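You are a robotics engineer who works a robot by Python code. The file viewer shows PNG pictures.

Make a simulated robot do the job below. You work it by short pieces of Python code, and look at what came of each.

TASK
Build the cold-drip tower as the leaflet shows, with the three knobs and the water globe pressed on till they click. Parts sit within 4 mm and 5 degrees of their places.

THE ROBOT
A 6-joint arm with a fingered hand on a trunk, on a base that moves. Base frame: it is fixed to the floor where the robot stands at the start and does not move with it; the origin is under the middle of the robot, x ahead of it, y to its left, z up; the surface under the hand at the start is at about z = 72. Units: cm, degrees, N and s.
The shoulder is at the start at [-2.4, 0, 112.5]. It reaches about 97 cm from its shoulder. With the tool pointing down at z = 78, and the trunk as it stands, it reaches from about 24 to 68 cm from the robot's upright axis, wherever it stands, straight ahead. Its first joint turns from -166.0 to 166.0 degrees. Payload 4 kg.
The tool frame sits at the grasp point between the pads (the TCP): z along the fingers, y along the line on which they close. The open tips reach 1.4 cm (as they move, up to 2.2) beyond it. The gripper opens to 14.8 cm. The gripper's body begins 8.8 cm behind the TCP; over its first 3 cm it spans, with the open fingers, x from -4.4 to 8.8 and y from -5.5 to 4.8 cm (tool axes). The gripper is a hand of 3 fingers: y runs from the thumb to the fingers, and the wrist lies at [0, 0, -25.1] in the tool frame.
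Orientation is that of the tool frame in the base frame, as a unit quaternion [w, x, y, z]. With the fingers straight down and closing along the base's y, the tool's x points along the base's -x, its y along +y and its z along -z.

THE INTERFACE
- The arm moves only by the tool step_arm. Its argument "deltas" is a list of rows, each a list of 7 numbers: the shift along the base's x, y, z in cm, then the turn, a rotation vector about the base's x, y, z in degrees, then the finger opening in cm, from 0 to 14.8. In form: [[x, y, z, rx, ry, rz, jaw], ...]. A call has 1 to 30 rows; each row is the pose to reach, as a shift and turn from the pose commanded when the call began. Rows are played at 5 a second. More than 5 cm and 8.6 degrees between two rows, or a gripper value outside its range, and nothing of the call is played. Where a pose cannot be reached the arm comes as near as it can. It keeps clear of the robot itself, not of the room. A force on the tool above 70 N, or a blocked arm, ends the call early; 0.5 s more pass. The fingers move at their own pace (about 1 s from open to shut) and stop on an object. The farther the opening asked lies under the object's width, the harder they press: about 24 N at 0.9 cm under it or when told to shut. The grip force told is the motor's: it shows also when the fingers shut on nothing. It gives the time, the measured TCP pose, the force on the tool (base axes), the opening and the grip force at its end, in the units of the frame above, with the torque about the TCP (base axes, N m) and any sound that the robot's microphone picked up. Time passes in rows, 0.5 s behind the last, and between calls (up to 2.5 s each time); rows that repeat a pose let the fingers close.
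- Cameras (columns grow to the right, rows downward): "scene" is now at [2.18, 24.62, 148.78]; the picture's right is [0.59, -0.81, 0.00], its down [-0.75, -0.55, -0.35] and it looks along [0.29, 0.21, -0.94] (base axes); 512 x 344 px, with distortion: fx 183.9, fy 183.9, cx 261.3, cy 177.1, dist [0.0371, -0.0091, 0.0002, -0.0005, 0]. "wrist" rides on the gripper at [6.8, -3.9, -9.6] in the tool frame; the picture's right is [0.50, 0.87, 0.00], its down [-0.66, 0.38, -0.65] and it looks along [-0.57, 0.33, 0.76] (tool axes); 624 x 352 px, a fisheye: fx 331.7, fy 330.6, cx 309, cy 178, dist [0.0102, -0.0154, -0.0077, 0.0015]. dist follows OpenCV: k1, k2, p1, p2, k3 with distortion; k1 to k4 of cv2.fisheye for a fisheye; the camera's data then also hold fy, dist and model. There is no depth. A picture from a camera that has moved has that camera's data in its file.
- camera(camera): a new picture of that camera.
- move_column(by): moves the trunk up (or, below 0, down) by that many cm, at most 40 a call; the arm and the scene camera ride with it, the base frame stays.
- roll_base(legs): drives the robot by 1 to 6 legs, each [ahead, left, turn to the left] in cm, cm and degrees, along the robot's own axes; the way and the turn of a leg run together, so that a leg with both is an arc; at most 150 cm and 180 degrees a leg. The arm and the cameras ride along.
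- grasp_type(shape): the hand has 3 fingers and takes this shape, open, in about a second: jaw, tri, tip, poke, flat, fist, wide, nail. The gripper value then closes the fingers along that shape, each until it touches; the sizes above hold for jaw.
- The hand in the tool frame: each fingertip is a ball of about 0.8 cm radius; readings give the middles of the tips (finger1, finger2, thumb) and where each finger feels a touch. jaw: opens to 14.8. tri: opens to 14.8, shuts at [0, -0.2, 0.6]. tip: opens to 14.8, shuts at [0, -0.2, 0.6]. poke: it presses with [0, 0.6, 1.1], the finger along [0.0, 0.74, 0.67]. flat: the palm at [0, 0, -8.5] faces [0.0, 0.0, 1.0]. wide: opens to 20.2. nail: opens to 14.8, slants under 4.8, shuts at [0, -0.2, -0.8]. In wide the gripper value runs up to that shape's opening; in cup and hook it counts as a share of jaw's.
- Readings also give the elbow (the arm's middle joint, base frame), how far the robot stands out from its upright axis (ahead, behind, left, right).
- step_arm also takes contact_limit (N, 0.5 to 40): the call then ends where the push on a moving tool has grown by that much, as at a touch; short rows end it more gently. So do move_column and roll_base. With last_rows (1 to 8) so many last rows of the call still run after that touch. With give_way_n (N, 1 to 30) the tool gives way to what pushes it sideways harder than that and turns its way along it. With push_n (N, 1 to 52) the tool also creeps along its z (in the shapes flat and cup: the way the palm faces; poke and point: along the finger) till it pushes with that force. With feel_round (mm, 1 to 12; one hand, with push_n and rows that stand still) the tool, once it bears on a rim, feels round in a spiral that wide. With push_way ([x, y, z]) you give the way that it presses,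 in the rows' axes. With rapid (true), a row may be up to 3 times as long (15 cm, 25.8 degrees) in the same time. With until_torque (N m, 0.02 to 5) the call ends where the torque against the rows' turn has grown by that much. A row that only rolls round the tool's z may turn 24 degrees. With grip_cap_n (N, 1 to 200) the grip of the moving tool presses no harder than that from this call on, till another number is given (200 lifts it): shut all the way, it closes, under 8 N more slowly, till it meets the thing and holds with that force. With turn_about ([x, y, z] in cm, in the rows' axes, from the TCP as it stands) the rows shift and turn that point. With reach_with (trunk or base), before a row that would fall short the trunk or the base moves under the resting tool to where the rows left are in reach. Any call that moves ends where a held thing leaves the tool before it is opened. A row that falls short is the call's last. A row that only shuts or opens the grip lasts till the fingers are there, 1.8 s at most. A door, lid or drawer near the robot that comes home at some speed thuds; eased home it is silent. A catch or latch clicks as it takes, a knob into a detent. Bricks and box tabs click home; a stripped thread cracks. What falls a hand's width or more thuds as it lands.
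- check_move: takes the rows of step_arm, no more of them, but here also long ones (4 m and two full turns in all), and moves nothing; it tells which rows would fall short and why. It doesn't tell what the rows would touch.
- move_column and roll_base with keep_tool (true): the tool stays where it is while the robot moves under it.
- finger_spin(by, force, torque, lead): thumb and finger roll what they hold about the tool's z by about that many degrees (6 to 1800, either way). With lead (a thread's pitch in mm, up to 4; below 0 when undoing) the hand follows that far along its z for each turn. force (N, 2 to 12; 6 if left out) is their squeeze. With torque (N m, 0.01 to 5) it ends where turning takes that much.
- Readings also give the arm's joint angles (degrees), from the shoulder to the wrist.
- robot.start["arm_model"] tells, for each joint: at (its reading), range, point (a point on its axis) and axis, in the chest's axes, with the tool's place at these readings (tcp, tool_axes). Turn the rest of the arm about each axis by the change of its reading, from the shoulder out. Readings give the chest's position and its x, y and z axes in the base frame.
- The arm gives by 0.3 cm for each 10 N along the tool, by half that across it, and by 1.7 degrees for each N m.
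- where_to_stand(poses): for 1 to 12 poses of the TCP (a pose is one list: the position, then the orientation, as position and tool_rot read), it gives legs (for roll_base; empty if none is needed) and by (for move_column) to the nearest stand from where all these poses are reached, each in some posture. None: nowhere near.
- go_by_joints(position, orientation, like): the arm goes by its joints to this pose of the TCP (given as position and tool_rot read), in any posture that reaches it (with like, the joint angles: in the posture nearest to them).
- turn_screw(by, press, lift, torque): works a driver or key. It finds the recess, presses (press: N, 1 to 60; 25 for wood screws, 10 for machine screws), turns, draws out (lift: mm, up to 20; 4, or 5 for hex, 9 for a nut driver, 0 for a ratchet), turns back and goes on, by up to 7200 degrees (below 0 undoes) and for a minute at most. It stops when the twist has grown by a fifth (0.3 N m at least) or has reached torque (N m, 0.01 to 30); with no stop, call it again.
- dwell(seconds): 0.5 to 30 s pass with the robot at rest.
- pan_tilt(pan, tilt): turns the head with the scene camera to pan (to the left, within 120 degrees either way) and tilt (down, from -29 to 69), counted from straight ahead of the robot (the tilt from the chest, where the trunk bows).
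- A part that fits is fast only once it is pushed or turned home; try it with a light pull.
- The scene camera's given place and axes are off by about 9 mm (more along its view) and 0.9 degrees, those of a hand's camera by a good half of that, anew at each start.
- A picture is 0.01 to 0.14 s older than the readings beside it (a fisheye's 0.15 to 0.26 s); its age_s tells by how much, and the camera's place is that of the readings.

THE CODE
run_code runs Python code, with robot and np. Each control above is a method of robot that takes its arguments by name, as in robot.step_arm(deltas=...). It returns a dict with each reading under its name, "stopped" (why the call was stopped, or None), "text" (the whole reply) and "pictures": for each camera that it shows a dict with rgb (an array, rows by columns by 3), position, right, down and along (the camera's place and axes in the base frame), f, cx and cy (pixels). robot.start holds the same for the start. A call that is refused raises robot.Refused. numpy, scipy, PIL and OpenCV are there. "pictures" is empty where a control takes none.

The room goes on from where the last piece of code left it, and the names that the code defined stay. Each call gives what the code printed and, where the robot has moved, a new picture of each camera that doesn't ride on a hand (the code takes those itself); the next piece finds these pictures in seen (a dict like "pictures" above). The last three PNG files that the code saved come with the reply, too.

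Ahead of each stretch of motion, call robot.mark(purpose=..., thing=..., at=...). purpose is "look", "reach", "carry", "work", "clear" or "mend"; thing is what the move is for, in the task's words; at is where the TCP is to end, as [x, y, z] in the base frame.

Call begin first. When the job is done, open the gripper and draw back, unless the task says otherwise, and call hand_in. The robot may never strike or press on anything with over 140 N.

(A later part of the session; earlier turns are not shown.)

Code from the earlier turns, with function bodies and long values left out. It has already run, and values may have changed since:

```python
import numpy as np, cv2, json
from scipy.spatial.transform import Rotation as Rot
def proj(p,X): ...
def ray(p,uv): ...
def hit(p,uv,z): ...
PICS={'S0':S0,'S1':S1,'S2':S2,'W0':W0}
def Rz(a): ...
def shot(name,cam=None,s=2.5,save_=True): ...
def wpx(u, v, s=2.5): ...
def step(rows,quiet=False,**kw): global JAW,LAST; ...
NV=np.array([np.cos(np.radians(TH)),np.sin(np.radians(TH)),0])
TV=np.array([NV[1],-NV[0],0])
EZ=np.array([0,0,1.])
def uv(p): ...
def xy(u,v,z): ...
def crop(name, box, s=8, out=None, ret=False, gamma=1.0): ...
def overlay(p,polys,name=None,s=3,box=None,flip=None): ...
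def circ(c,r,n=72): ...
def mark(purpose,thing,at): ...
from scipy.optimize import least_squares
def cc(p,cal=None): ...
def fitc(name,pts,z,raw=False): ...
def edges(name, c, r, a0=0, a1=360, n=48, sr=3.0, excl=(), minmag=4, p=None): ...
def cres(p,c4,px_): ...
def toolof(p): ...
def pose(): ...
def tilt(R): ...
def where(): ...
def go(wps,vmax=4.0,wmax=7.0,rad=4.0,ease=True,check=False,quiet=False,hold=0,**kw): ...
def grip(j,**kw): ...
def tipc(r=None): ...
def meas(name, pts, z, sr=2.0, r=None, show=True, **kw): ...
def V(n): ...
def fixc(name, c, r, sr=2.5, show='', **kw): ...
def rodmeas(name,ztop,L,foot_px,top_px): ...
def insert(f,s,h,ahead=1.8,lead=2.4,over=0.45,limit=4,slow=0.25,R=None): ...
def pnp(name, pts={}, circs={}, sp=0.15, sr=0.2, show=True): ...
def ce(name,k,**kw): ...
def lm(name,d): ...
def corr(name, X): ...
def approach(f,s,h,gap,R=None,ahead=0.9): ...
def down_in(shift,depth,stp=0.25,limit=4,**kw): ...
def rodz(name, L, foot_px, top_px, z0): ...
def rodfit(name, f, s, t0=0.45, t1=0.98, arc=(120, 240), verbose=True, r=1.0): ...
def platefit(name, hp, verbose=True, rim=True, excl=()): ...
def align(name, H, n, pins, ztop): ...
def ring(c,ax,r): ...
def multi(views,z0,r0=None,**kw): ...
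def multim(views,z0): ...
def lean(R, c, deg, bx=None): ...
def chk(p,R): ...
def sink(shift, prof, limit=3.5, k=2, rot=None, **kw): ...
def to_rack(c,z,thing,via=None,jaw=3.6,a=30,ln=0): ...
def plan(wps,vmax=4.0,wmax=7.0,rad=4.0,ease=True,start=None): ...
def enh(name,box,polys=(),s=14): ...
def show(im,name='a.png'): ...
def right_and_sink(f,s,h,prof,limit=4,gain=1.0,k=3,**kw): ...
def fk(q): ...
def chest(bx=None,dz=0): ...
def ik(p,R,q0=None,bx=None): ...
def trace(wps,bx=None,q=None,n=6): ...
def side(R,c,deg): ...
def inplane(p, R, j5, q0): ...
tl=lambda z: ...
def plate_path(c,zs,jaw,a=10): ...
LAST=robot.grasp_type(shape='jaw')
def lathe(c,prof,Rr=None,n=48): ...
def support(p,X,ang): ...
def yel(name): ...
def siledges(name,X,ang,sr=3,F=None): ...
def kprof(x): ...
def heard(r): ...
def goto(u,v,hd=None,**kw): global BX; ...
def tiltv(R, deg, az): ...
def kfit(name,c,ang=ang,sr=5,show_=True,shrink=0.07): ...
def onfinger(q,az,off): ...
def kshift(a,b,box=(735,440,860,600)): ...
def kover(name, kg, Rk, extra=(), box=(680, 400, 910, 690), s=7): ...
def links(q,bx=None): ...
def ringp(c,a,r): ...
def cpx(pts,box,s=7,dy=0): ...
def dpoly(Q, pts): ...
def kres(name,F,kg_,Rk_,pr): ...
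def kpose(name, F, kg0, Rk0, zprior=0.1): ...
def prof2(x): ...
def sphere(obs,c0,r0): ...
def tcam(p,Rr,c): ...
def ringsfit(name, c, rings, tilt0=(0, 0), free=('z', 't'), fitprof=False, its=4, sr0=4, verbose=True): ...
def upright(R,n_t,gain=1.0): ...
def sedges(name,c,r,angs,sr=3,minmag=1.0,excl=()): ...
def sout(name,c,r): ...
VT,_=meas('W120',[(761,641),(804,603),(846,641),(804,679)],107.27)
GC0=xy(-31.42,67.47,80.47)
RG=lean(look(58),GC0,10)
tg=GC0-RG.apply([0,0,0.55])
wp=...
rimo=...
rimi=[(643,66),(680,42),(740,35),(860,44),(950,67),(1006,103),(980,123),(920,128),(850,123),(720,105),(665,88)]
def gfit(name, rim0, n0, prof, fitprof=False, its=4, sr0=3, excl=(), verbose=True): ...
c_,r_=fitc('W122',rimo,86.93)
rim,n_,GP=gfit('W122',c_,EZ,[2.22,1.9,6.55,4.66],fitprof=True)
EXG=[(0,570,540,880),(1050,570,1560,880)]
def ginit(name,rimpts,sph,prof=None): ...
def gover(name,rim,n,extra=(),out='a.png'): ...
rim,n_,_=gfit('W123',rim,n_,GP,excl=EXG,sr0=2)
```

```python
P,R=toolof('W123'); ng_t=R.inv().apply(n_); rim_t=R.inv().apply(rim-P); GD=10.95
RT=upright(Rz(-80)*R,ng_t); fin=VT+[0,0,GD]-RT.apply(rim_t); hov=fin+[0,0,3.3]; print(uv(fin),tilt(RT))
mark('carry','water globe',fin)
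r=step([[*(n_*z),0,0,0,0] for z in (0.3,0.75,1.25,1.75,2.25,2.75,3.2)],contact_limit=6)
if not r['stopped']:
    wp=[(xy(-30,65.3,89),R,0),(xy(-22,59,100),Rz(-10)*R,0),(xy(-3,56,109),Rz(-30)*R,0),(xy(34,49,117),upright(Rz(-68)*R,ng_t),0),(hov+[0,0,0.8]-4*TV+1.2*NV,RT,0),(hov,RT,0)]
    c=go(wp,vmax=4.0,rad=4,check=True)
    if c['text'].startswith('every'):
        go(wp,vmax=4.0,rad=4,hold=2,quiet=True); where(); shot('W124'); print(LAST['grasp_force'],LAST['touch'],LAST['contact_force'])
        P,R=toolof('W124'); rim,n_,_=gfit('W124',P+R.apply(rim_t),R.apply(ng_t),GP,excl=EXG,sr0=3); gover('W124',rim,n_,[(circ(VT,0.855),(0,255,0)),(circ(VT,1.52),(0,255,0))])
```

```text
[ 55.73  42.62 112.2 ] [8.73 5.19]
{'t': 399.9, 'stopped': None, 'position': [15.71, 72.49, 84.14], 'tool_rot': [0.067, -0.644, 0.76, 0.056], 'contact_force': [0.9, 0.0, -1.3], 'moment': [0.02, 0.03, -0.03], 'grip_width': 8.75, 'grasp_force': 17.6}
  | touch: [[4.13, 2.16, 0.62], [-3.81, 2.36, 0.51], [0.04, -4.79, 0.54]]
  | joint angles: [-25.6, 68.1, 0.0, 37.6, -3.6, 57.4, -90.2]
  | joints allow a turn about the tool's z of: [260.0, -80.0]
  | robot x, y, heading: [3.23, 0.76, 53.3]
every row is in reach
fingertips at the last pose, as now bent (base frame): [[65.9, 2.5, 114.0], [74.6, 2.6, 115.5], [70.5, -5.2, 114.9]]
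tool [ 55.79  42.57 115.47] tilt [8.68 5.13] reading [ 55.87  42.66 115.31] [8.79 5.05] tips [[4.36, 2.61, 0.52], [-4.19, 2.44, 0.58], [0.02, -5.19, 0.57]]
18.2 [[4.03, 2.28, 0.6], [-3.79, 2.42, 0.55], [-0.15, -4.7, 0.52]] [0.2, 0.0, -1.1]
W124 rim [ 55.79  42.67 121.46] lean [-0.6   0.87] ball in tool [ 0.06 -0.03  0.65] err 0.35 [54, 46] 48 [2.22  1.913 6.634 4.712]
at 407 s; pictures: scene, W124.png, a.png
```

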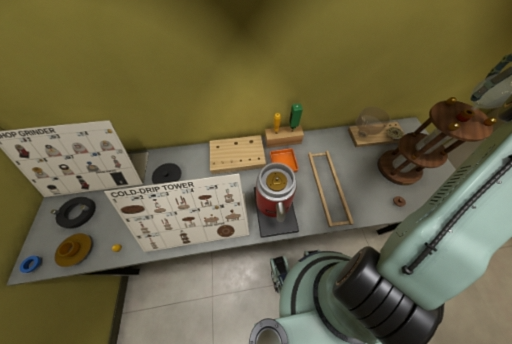

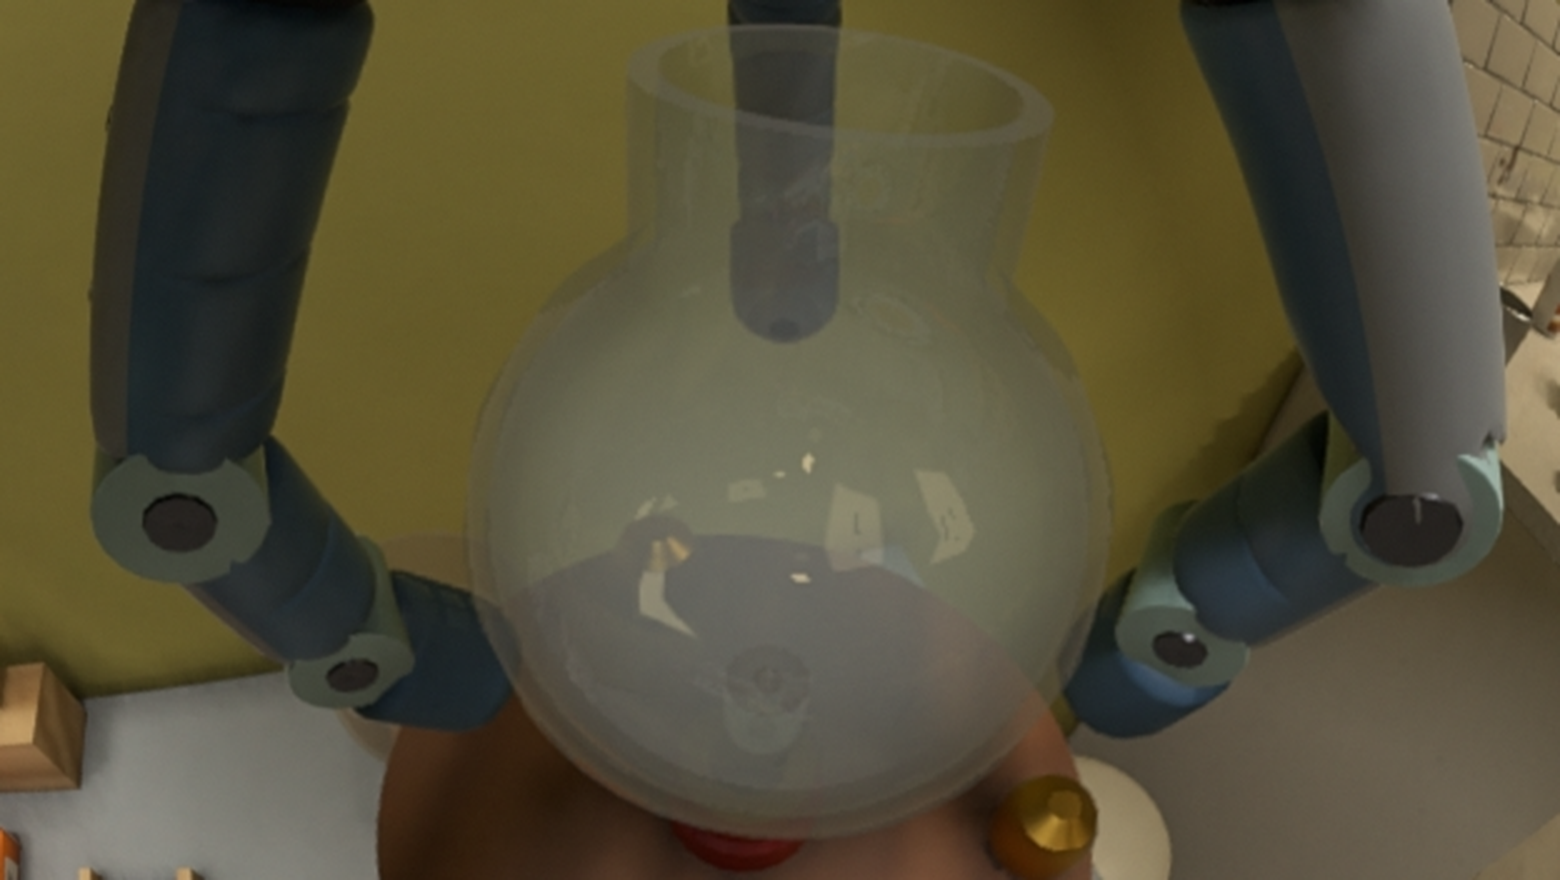

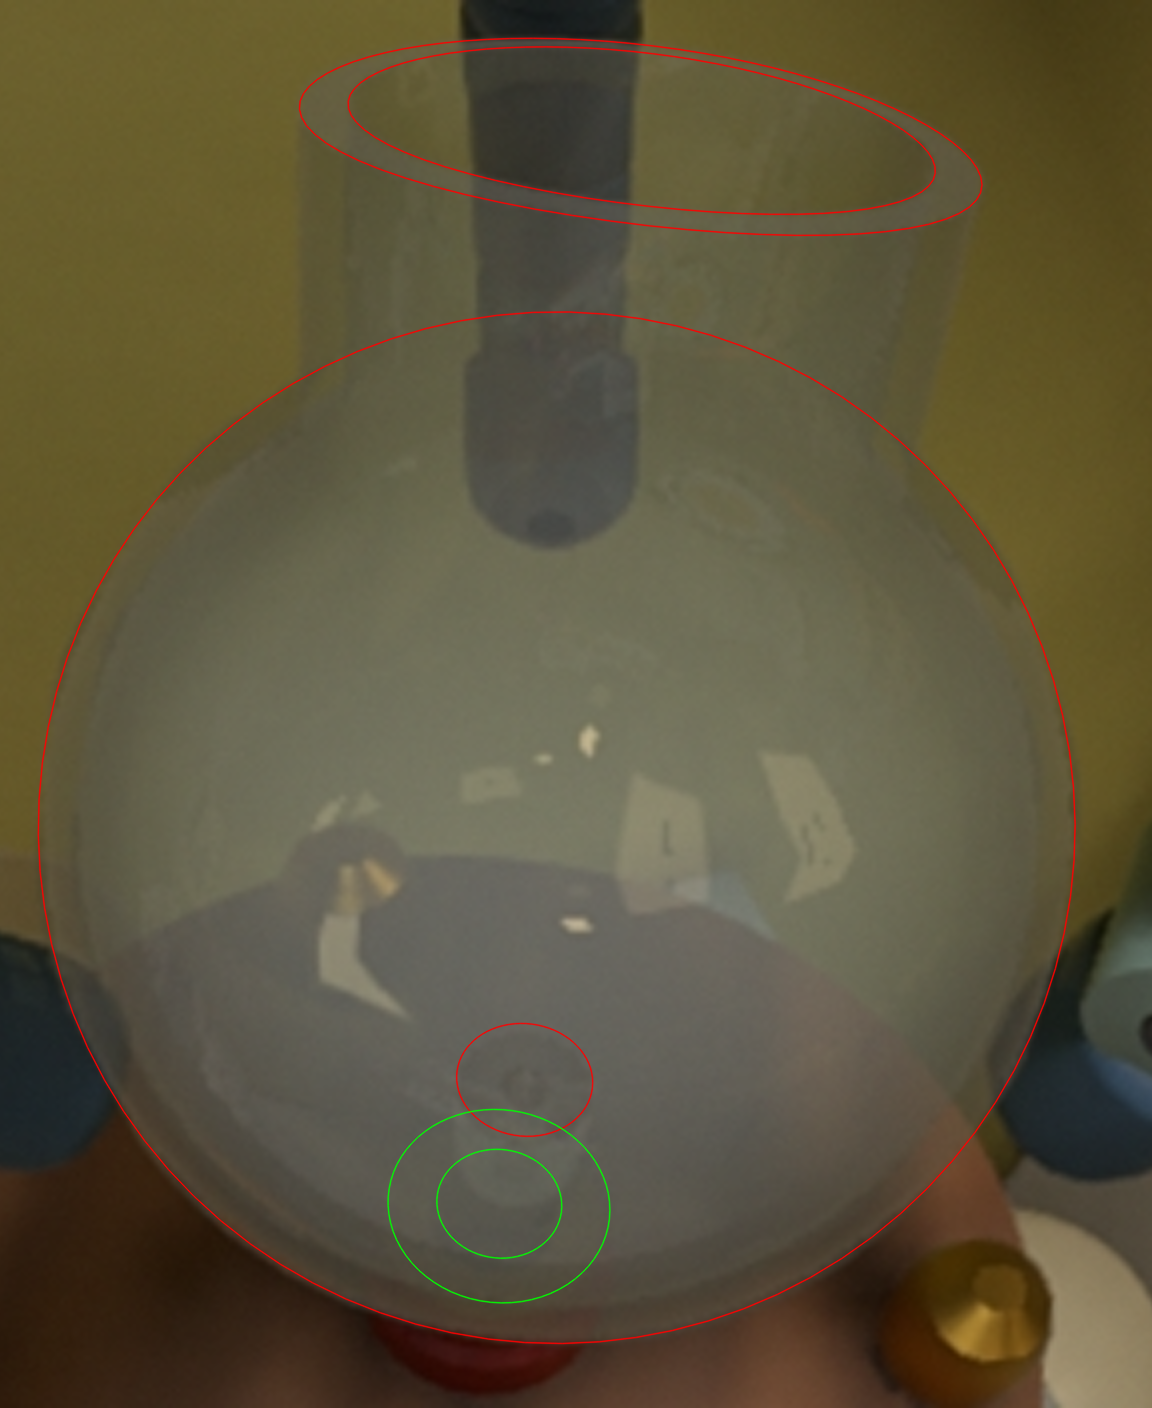

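```python
def avgshot(name,k=10):
    ps=[shot(name,save_=False) for i in range(k)]; p=dict(ps[-1]); im=np.mean([q['rgb'].astype(float)/q['rgb'].mean() for q in ps],0)*ps[-1]['rgb'].mean(); p['rgb']=im
    p['position']=np.mean([q['position'] for q in ps],0); PICS[name]=p; return p
p_=avgshot('W125',12)
def enhf(name,box,polys=(),s=10,hp=0):
    im=PICS[name]['rgb'][::-1,::-1].astype(np.float32); x0,y0,x1,y1=[int(round(v/2.5)) for v in box]
    if hp: im=im-cv2.GaussianBlur(im,(0,0),hp)
    a=cv2.resize(np.ascontiguousarray(im[y0:y1,x0:x1]),None,fx=s,fy=s,interpolation=cv2.INTER_CUBIC)
    lo=np.percentile(a,3,axis=(0,1)); hi=np.percentile(a,97,axis=(0,1)); a=np.ascontiguousarray((np.clip((a-lo)/(hi-lo),0,1)*255).astype(np.uint8)); b=a.copy()
    for P_,col in polys:
        q=(np.array([623,351])-proj(cc(name),P_)-[x0,y0]+0.5)*s-0.5; cv2.polylines(b,[np.round(q*16).astype(np.int32)],False,col,1,cv2.LINE_AA,4)
    return np.hstack([a,b])
rim,n_,_=gfit('W125',rim,n_,GP,excl=EXG,sr0=2); up=Rot.from_rotvec(np.cross(EZ,n_))
hr=fixc('W125',VT-[0,0,2.47],1.8,a0=135,a1=225,minmag=1.0,show='ring bottom')
hp_=fixc('W125',np.r_[VT[:2],104.7],8.974,minmag=1.5,n=120,excl=[(0,0,1560,735),(470,0,1060,880),(980,760,1110,880)],show='plate')
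pol=[(rim+up.apply(circ([0,0,-z],r)),(255,0,0)) for z,r in [(10.95,0.8),(12.8,0.8)]]+[(circ(VT,0.855),(0,255,0)),(circ(VT,1.52),(0,255,0)),(circ(VT-[0,0,2.47],1.8),(0,255,0))]
show(enhf('W125',(660,620,860,815),pol,s=9),'a.png'); show(enhf('W125',(640,620,880,880),pol,s=8,hp=8),'b.png')
```

```text
W125 rim [ 55.79  42.67 121.46] lean [-0.61  0.86] ball in tool [ 0.06 -0.03  0.65] err 0.34 [54, 47] 48 [2.22  1.913 6.634 4.712]
ring bottom W125 [ 56.08  42.41 104.8 ] n 32 err 0.83 in tool [ 1.74 -0.06 10.53]
plate W125 [ 55.61  42.3  104.7 ] n 10 err 0.1 in tool [ 2.18  0.15 10.55]
at 407 s; pictures: a.png, b.png
```

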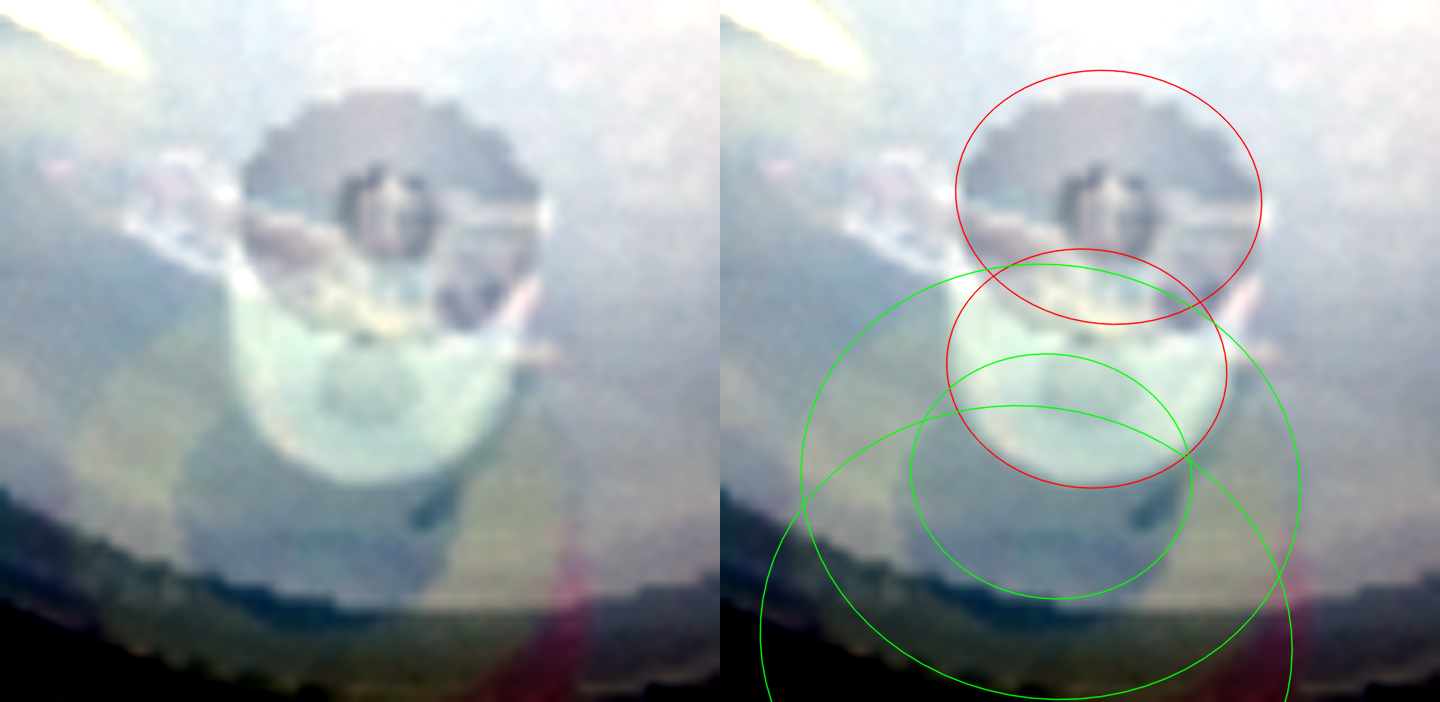

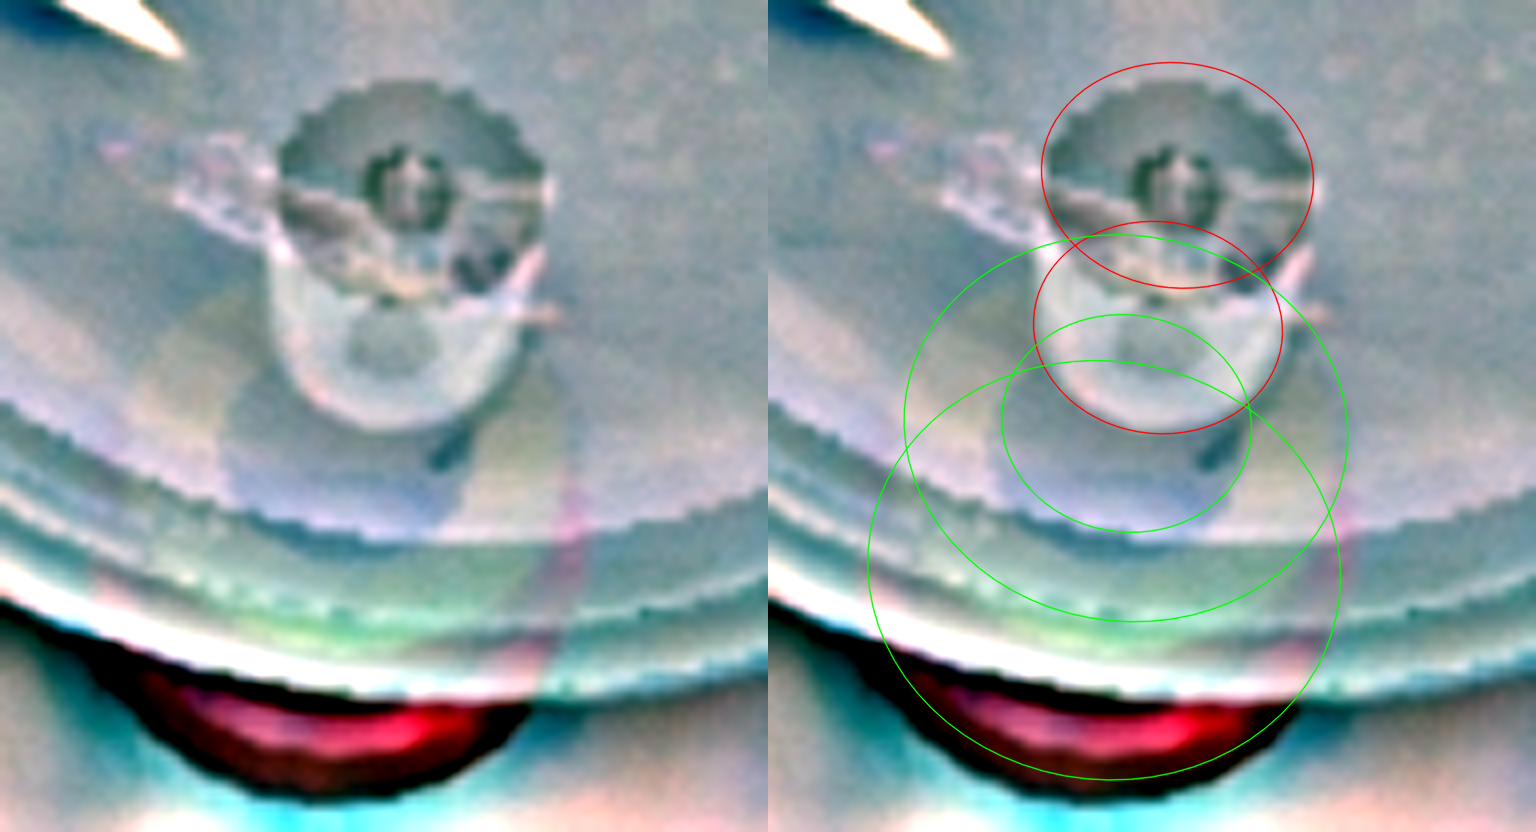

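```python
p=cc('W125')
def circfix(pts,z,r):
    c=hit(p,pts,z).mean(0); s=least_squares(lambda x:cres(p,np.r_[x,z,r],pts),c[:2]); print(uv(np.r_[s.x,z]),np.round(np.abs(s.fun).mean(),2)); return np.r_[s.x,z]
B3=(640,620)
h1=circfix(cpx([(217,440),(472,445),(345,555),(238,512),(440,522),(243,378),(462,485)],B3,s=8),107.27,0.855)
h2=circfix(cpx([(127,420),(145,360),(200,305),(563,430),(555,520),(540,365)],B3,s=8),107.27,1.52)
h3=circfix(cpx([(330,800),(250,785),(420,785),(170,735),(490,745),(530,700)],B3,s=8),104.8,1.8)
tip=hit(p,cpx([(393,345)],B3,s=8)[0],rim[2]-12.92); b0=hit(p,cpx([(408,190)],B3,s=8)[0],rim[2]-11.1)
print('tip',uv(tip),'base',uv(b0),'model tip',uv(rim-n_*12.92),'model base',uv(rim-n_*11.1))
```

```text
[ 55.65  42.36 107.27] 0.22
[ 55.66  42.33 107.27] 0.27
[ 55.71  42.39 104.8 ] 0.22
tip [ 55.92  42.39 108.54] base [ 55.89  42.47 110.36] model tip [ 55.92  42.48 108.54] model base [ 55.9   42.5  110.36]
at 407 s; pictures: none, as the robot has not moved
```

```python
h=(h1+h2)/2; f=(tip+rim-n_*12.92)/2
mark('work','water globe',pose()[0]+(h-f)*[1,1,0]-[0,0,3.2])
r=right_and_sink(f,f+n_*12.92,h,[(0.8,0.2),(3.45,0.17)],limit=5,gain=1.0,k=3); print(heard(r),r.get('touch')); shot('W126')
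```

```text
shift [-0.19 -0.19  0.  ] rot [ 1.05 -0.03  0.  ] expect sink 1.27
tool [ 55.8   42.5  112.43] tilt [8.02 5.71] reading [ 55.69  42.51 112.57] [8.05 5.64] tips [[4.36, 2.61, 0.52], [-4.19, 2.44, 0.58], [0.02, -5.19, 0.57]]
sank 3.05 stopped in row 20: t of 20 [0.0, 0.2, -1.5] 8.65 18.0 ['heard: snap']
['heard: snap'] [[3.95, 2.25, 0.62], [-3.84, 2.43, 0.65], [-0.09, -4.78, 0.62]]
at 411 s; pictures: scene, W126.png
```

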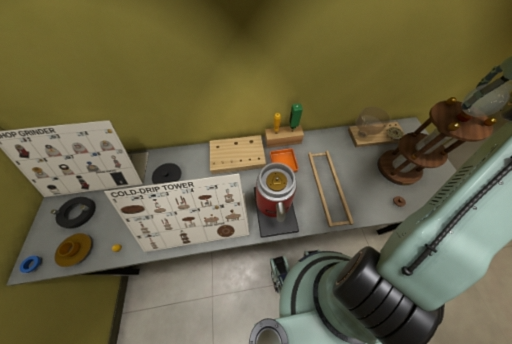

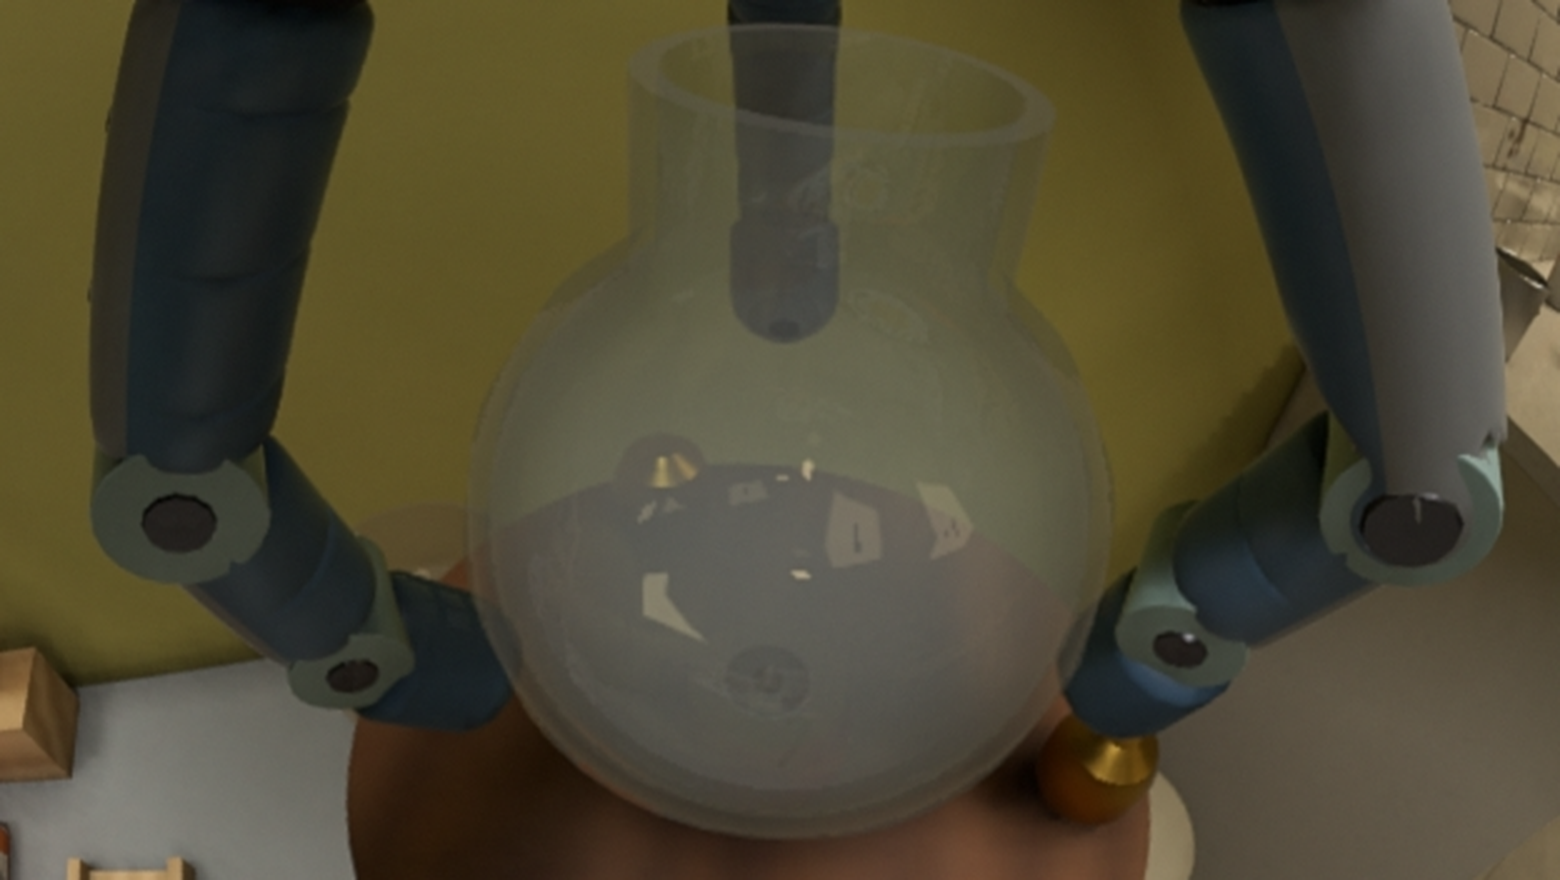

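```python
avgshot('W127',8); P,R=toolof('W127'); rim,n_,_=gfit('W127',P+R.apply(rim_t),EZ,GP,excl=EXG,sr0=3)
r=step([[0,0,z,0,0,0,0] for z in (0.1,0.2,0.3,0.3,0.3,0.3)],contact_limit=3.5,quiet=True); print(r['stopped'],r['contact_force'],heard(r)); where()
avgshot('W128',8); rim2,n2,_=gfit('W128',rim+[0,0,0.2],n_,GP,excl=EXG,sr0=3)
A=[enhf(n,(640,580,900,840),[(circ(rr-[0,0,11.05],1.52),(0,255,0)),(circ(rr-[0,0,13.52],1.8),(0,255,0))],s=7,hp=10) for n,rr in (('W127',rim),('W128',rim2))]; show(np.vstack(A))
```

```text
W127 rim [ 55.88  42.53 118.42] lean [0.14 0.25] ball in tool [ 0.06 -0.04  0.64] err 0.35 [54, 47] 49 [2.22  1.913 6.634 4.712]
None [-0.4, 0.5, -3.2] ['mean force: [0.08, -0.07, -2.59]']
tool [ 55.72  42.59 112.69] tilt [7.9  5.75] reading [ 55.83  42.52 112.51] [8.05 5.64] tips [[4.36, 2.61, 0.52], [-4.19, 2.44, 0.58], [0.02, -5.19, 0.57]]
W128 rim [ 55.82  42.62 118.68] lean [0.23 0.22] ball in tool [ 0.06 -0.04  0.65] err 0.36 [54, 48] 50 [2.22  1.913 6.634 4.712]
at 413 s; pictures: scene, a.png
```

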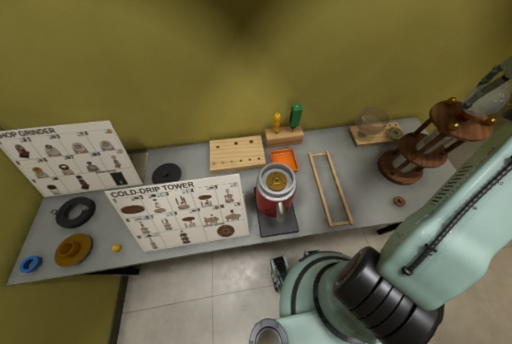

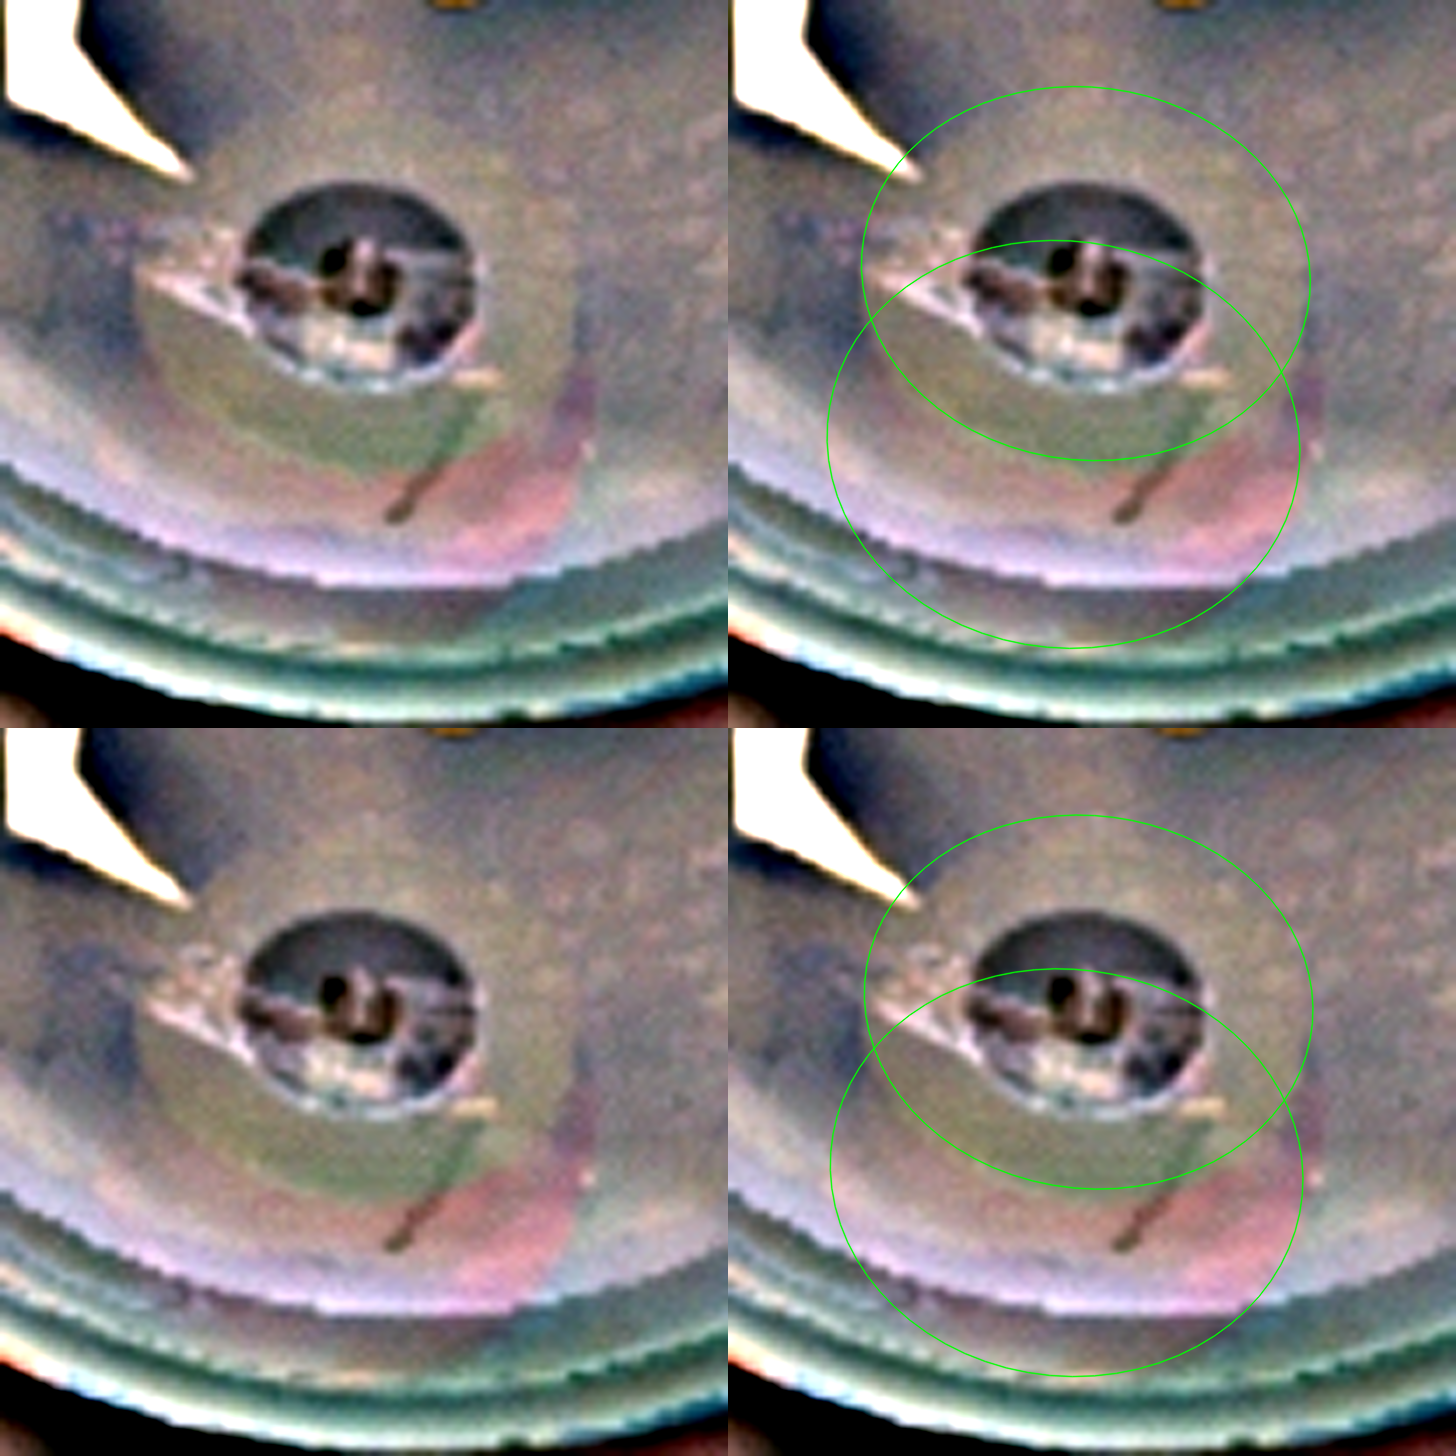

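```python
r=step([[0,0,-z,0,0,0,0] for z in (0.12,0.24,0.34,0.44,0.52,0.52,0.52)],contact_limit=6,quiet=True); print(r['stopped'],r['contact_force'],heard(r)); where()
shot('W129',save_=False); rim,n_,_=gfit('W129',rim,n_,GP,excl=EXG,sr0=3)
# the lid, from the picture taken at the first knob
for z in (73.2,73.4,73.6): meas('W84',[(66,745),(100,815),(150,832),(205,780),(214,700),(165,645)],z,minmag=1.5)
for z in (75.0,75.2,75.4): meas('W84',[(62,705),(80,742),(115,730),(126,690),(100,660)],z,minmag=1.5)
ims=[]
for n,p_ in PICS.items():
    if n[0]!='W' or p_['rgb'].dtype!=np.uint8: continue
    c_=cc(n); K=xy(47,25.9,73.8); d=K-c_['position']
    if d@c_['along']<=0: continue
    q=(np.array([623,351])-proj(c_,K[None])[0])*2.5
    if 90<q[0]<1470 and 90<q[1]<790 and np.linalg.norm(d)<45: print(n,round(np.linalg.norm(d)),round(np.degrees(np.arcsin(-d[2]/np.linalg.norm(d)))),np.round(q)); ims.append(cv2.resize(np.clip((crop(n,(q[0]-100,max(0,q[1]-100),q[0]+100,min(880,q[1]+100)),5)/255.)**0.7*300,0,255).astype(np.uint8),(380,380)))
while len(ims)%4: ims.append(ims[-1]*0)
show(np.vstack([np.hstack(ims[i:i+4]) for i in range(0,len(ims),4)]))
```

```text
None [-0.3, -0.3, 3.5] ['mean force: [-0.44, 0.86, 3.13]']
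tool [ 55.71  42.54 112.53] tilt [8.1  5.85] reading [ 55.83  42.2  112.39] [8.14 5.71] tips [[4.36, 2.61, 0.52], [-4.19, 2.44, 0.58], [0.02, -5.19, 0.57]]
W129 rim [ 55.76  42.38 118.55] lean [ 0.   -1.39] ball in tool [ 0.06 -0.02  0.61] err 0.69 [44, 43] 50 [2.22  1.913 6.634 4.712]
circle W84 [46.84 26.01 73.2 ] r 2.423 n 47 err 0.32 in tool [10.43 11.39  5.4 ]
circle W84 [47.01 25.88 73.4 ] r 2.391 n 47 err 0.32 in tool [10.38 11.19  5.2 ]
circle W84 [47.17 25.75 73.6 ] r 2.358 n 47 err 0.32 in tool [10.32 10.98  5.  ]
circle W84 [47.   25.89 75.  ] r 0.999 n 48 err 0.24 in tool [10.38 11.19  3.6 ]
circle W84 [47.19 25.74 75.2 ] r 0.984 n 48 err 0.24 in tool [10.31 10.96  3.4 ]
circle W84 [47.37 25.59 75.4 ] r 0.968 n 48 err 0.24 in tool [10.25 10.74  3.2 ]
W7 36 58 [1151.  692.]
W8 30 44 [1146.  453.]
W8b 30 44 [1146.  453.]
W9 24 29 [1241.  239.]
W10 24 29 [1243.  240.]
W59 22 46 [1110.  460.]
W60 18 32 [1202.  263.]
W61 18 32 [1201.  264.]
W84 21 43 [121. 723.]
at 414 s; pictures: scene, a.png
```

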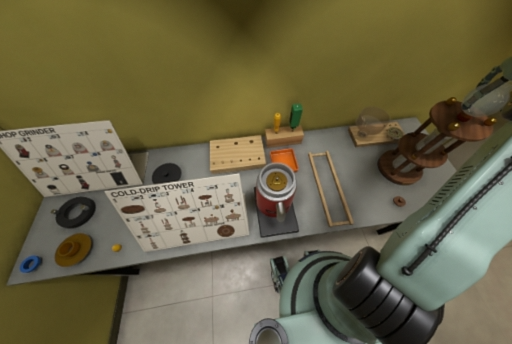

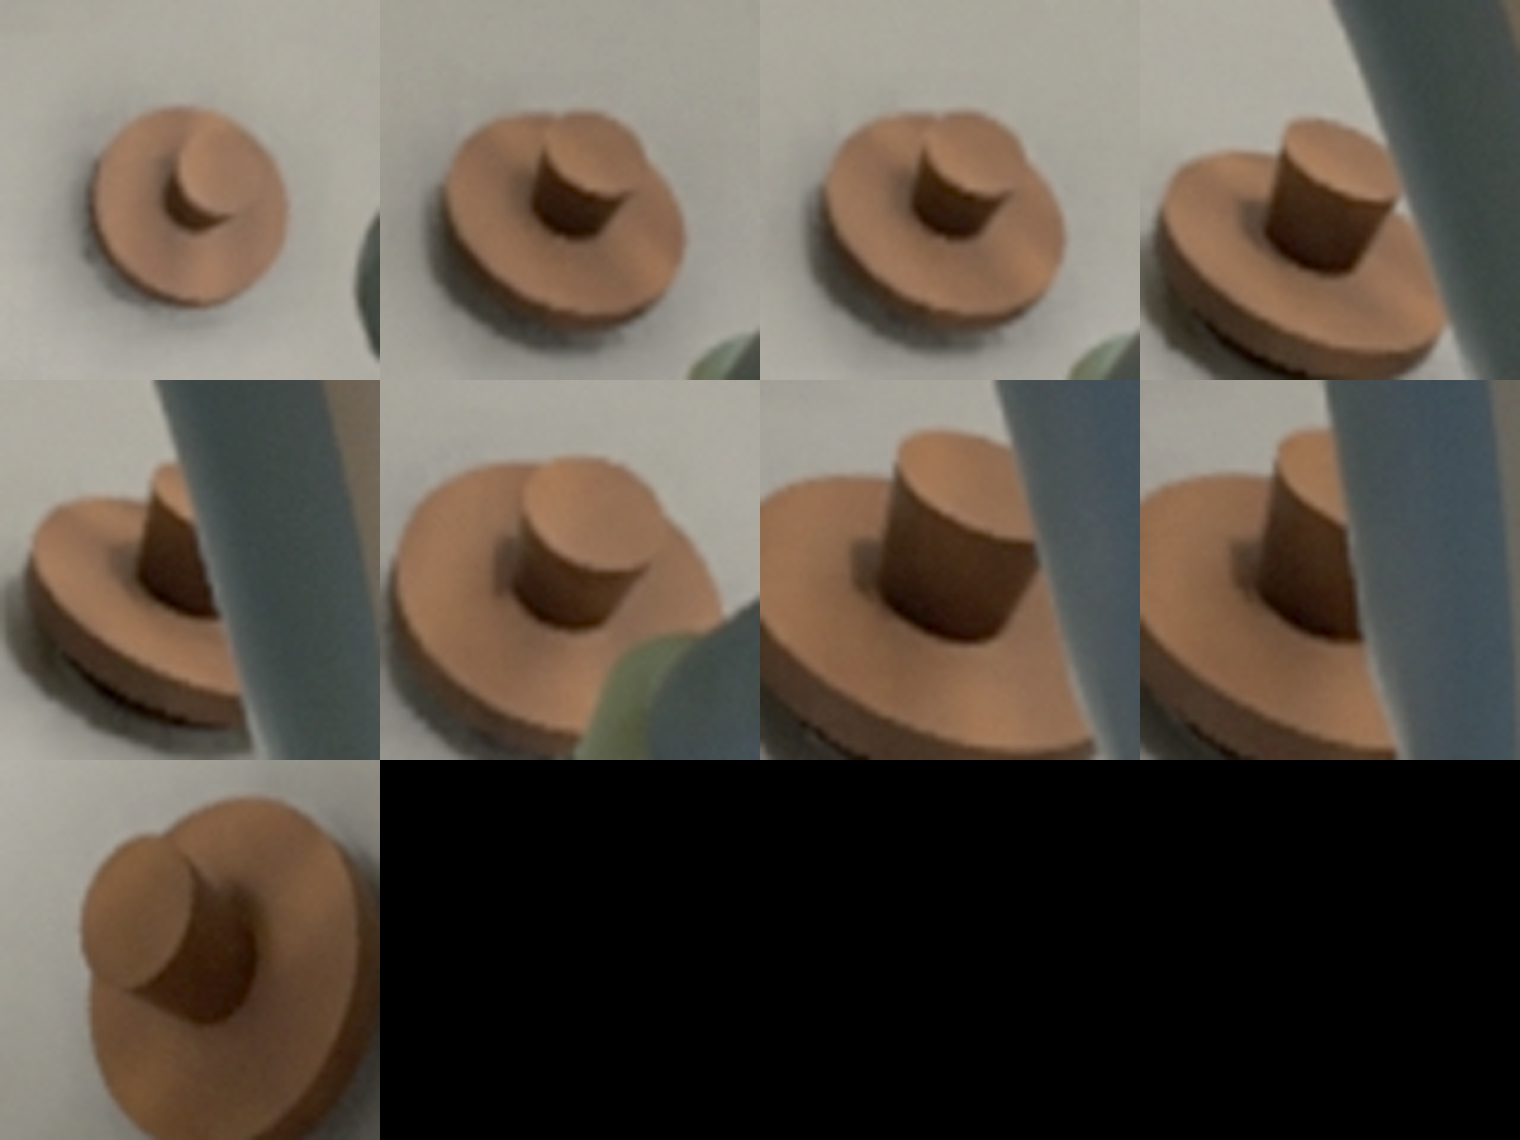

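```python
p,R=pose(); tz=R.apply([0,0,1]); mark('clear','water globe',p-5.5*tz)
step([[0,0,0.08,0,0,0,9.0],[0,0,0.08,0,0,0,11.6]],quiet=True); print(heard(LAST),LAST.get('touch'),LAST['contact_force']); where(); shot('W130')
rim,n_,_=gfit('W130',rim,EZ,GP,excl=[(0,590,450,880),(1130,580,1560,880)],sr0=4,its=6); gover('W130',rim,n_)
```

```text
[] None [-0.4, -0.6, 0.5]
tool [ 55.67  42.53 112.42] tilt [7.96 5.68] reading [ 55.63  42.19 112.39] [8.05 5.64] tips [[5.69, 3.43, 0.67], [-5.68, 3.29, 0.59], [-0.03, -6.63, 0.58]]
W130 rim [ 55.74  42.52 118.54] lean [ 0.05 -0.14] ball in tool [ 0.04 -0.03  0.51] err 0.38 [54, 48] 63 [2.22  1.913 6.634 4.712]
at 417 s; pictures: scene, W130.png, a.png
```

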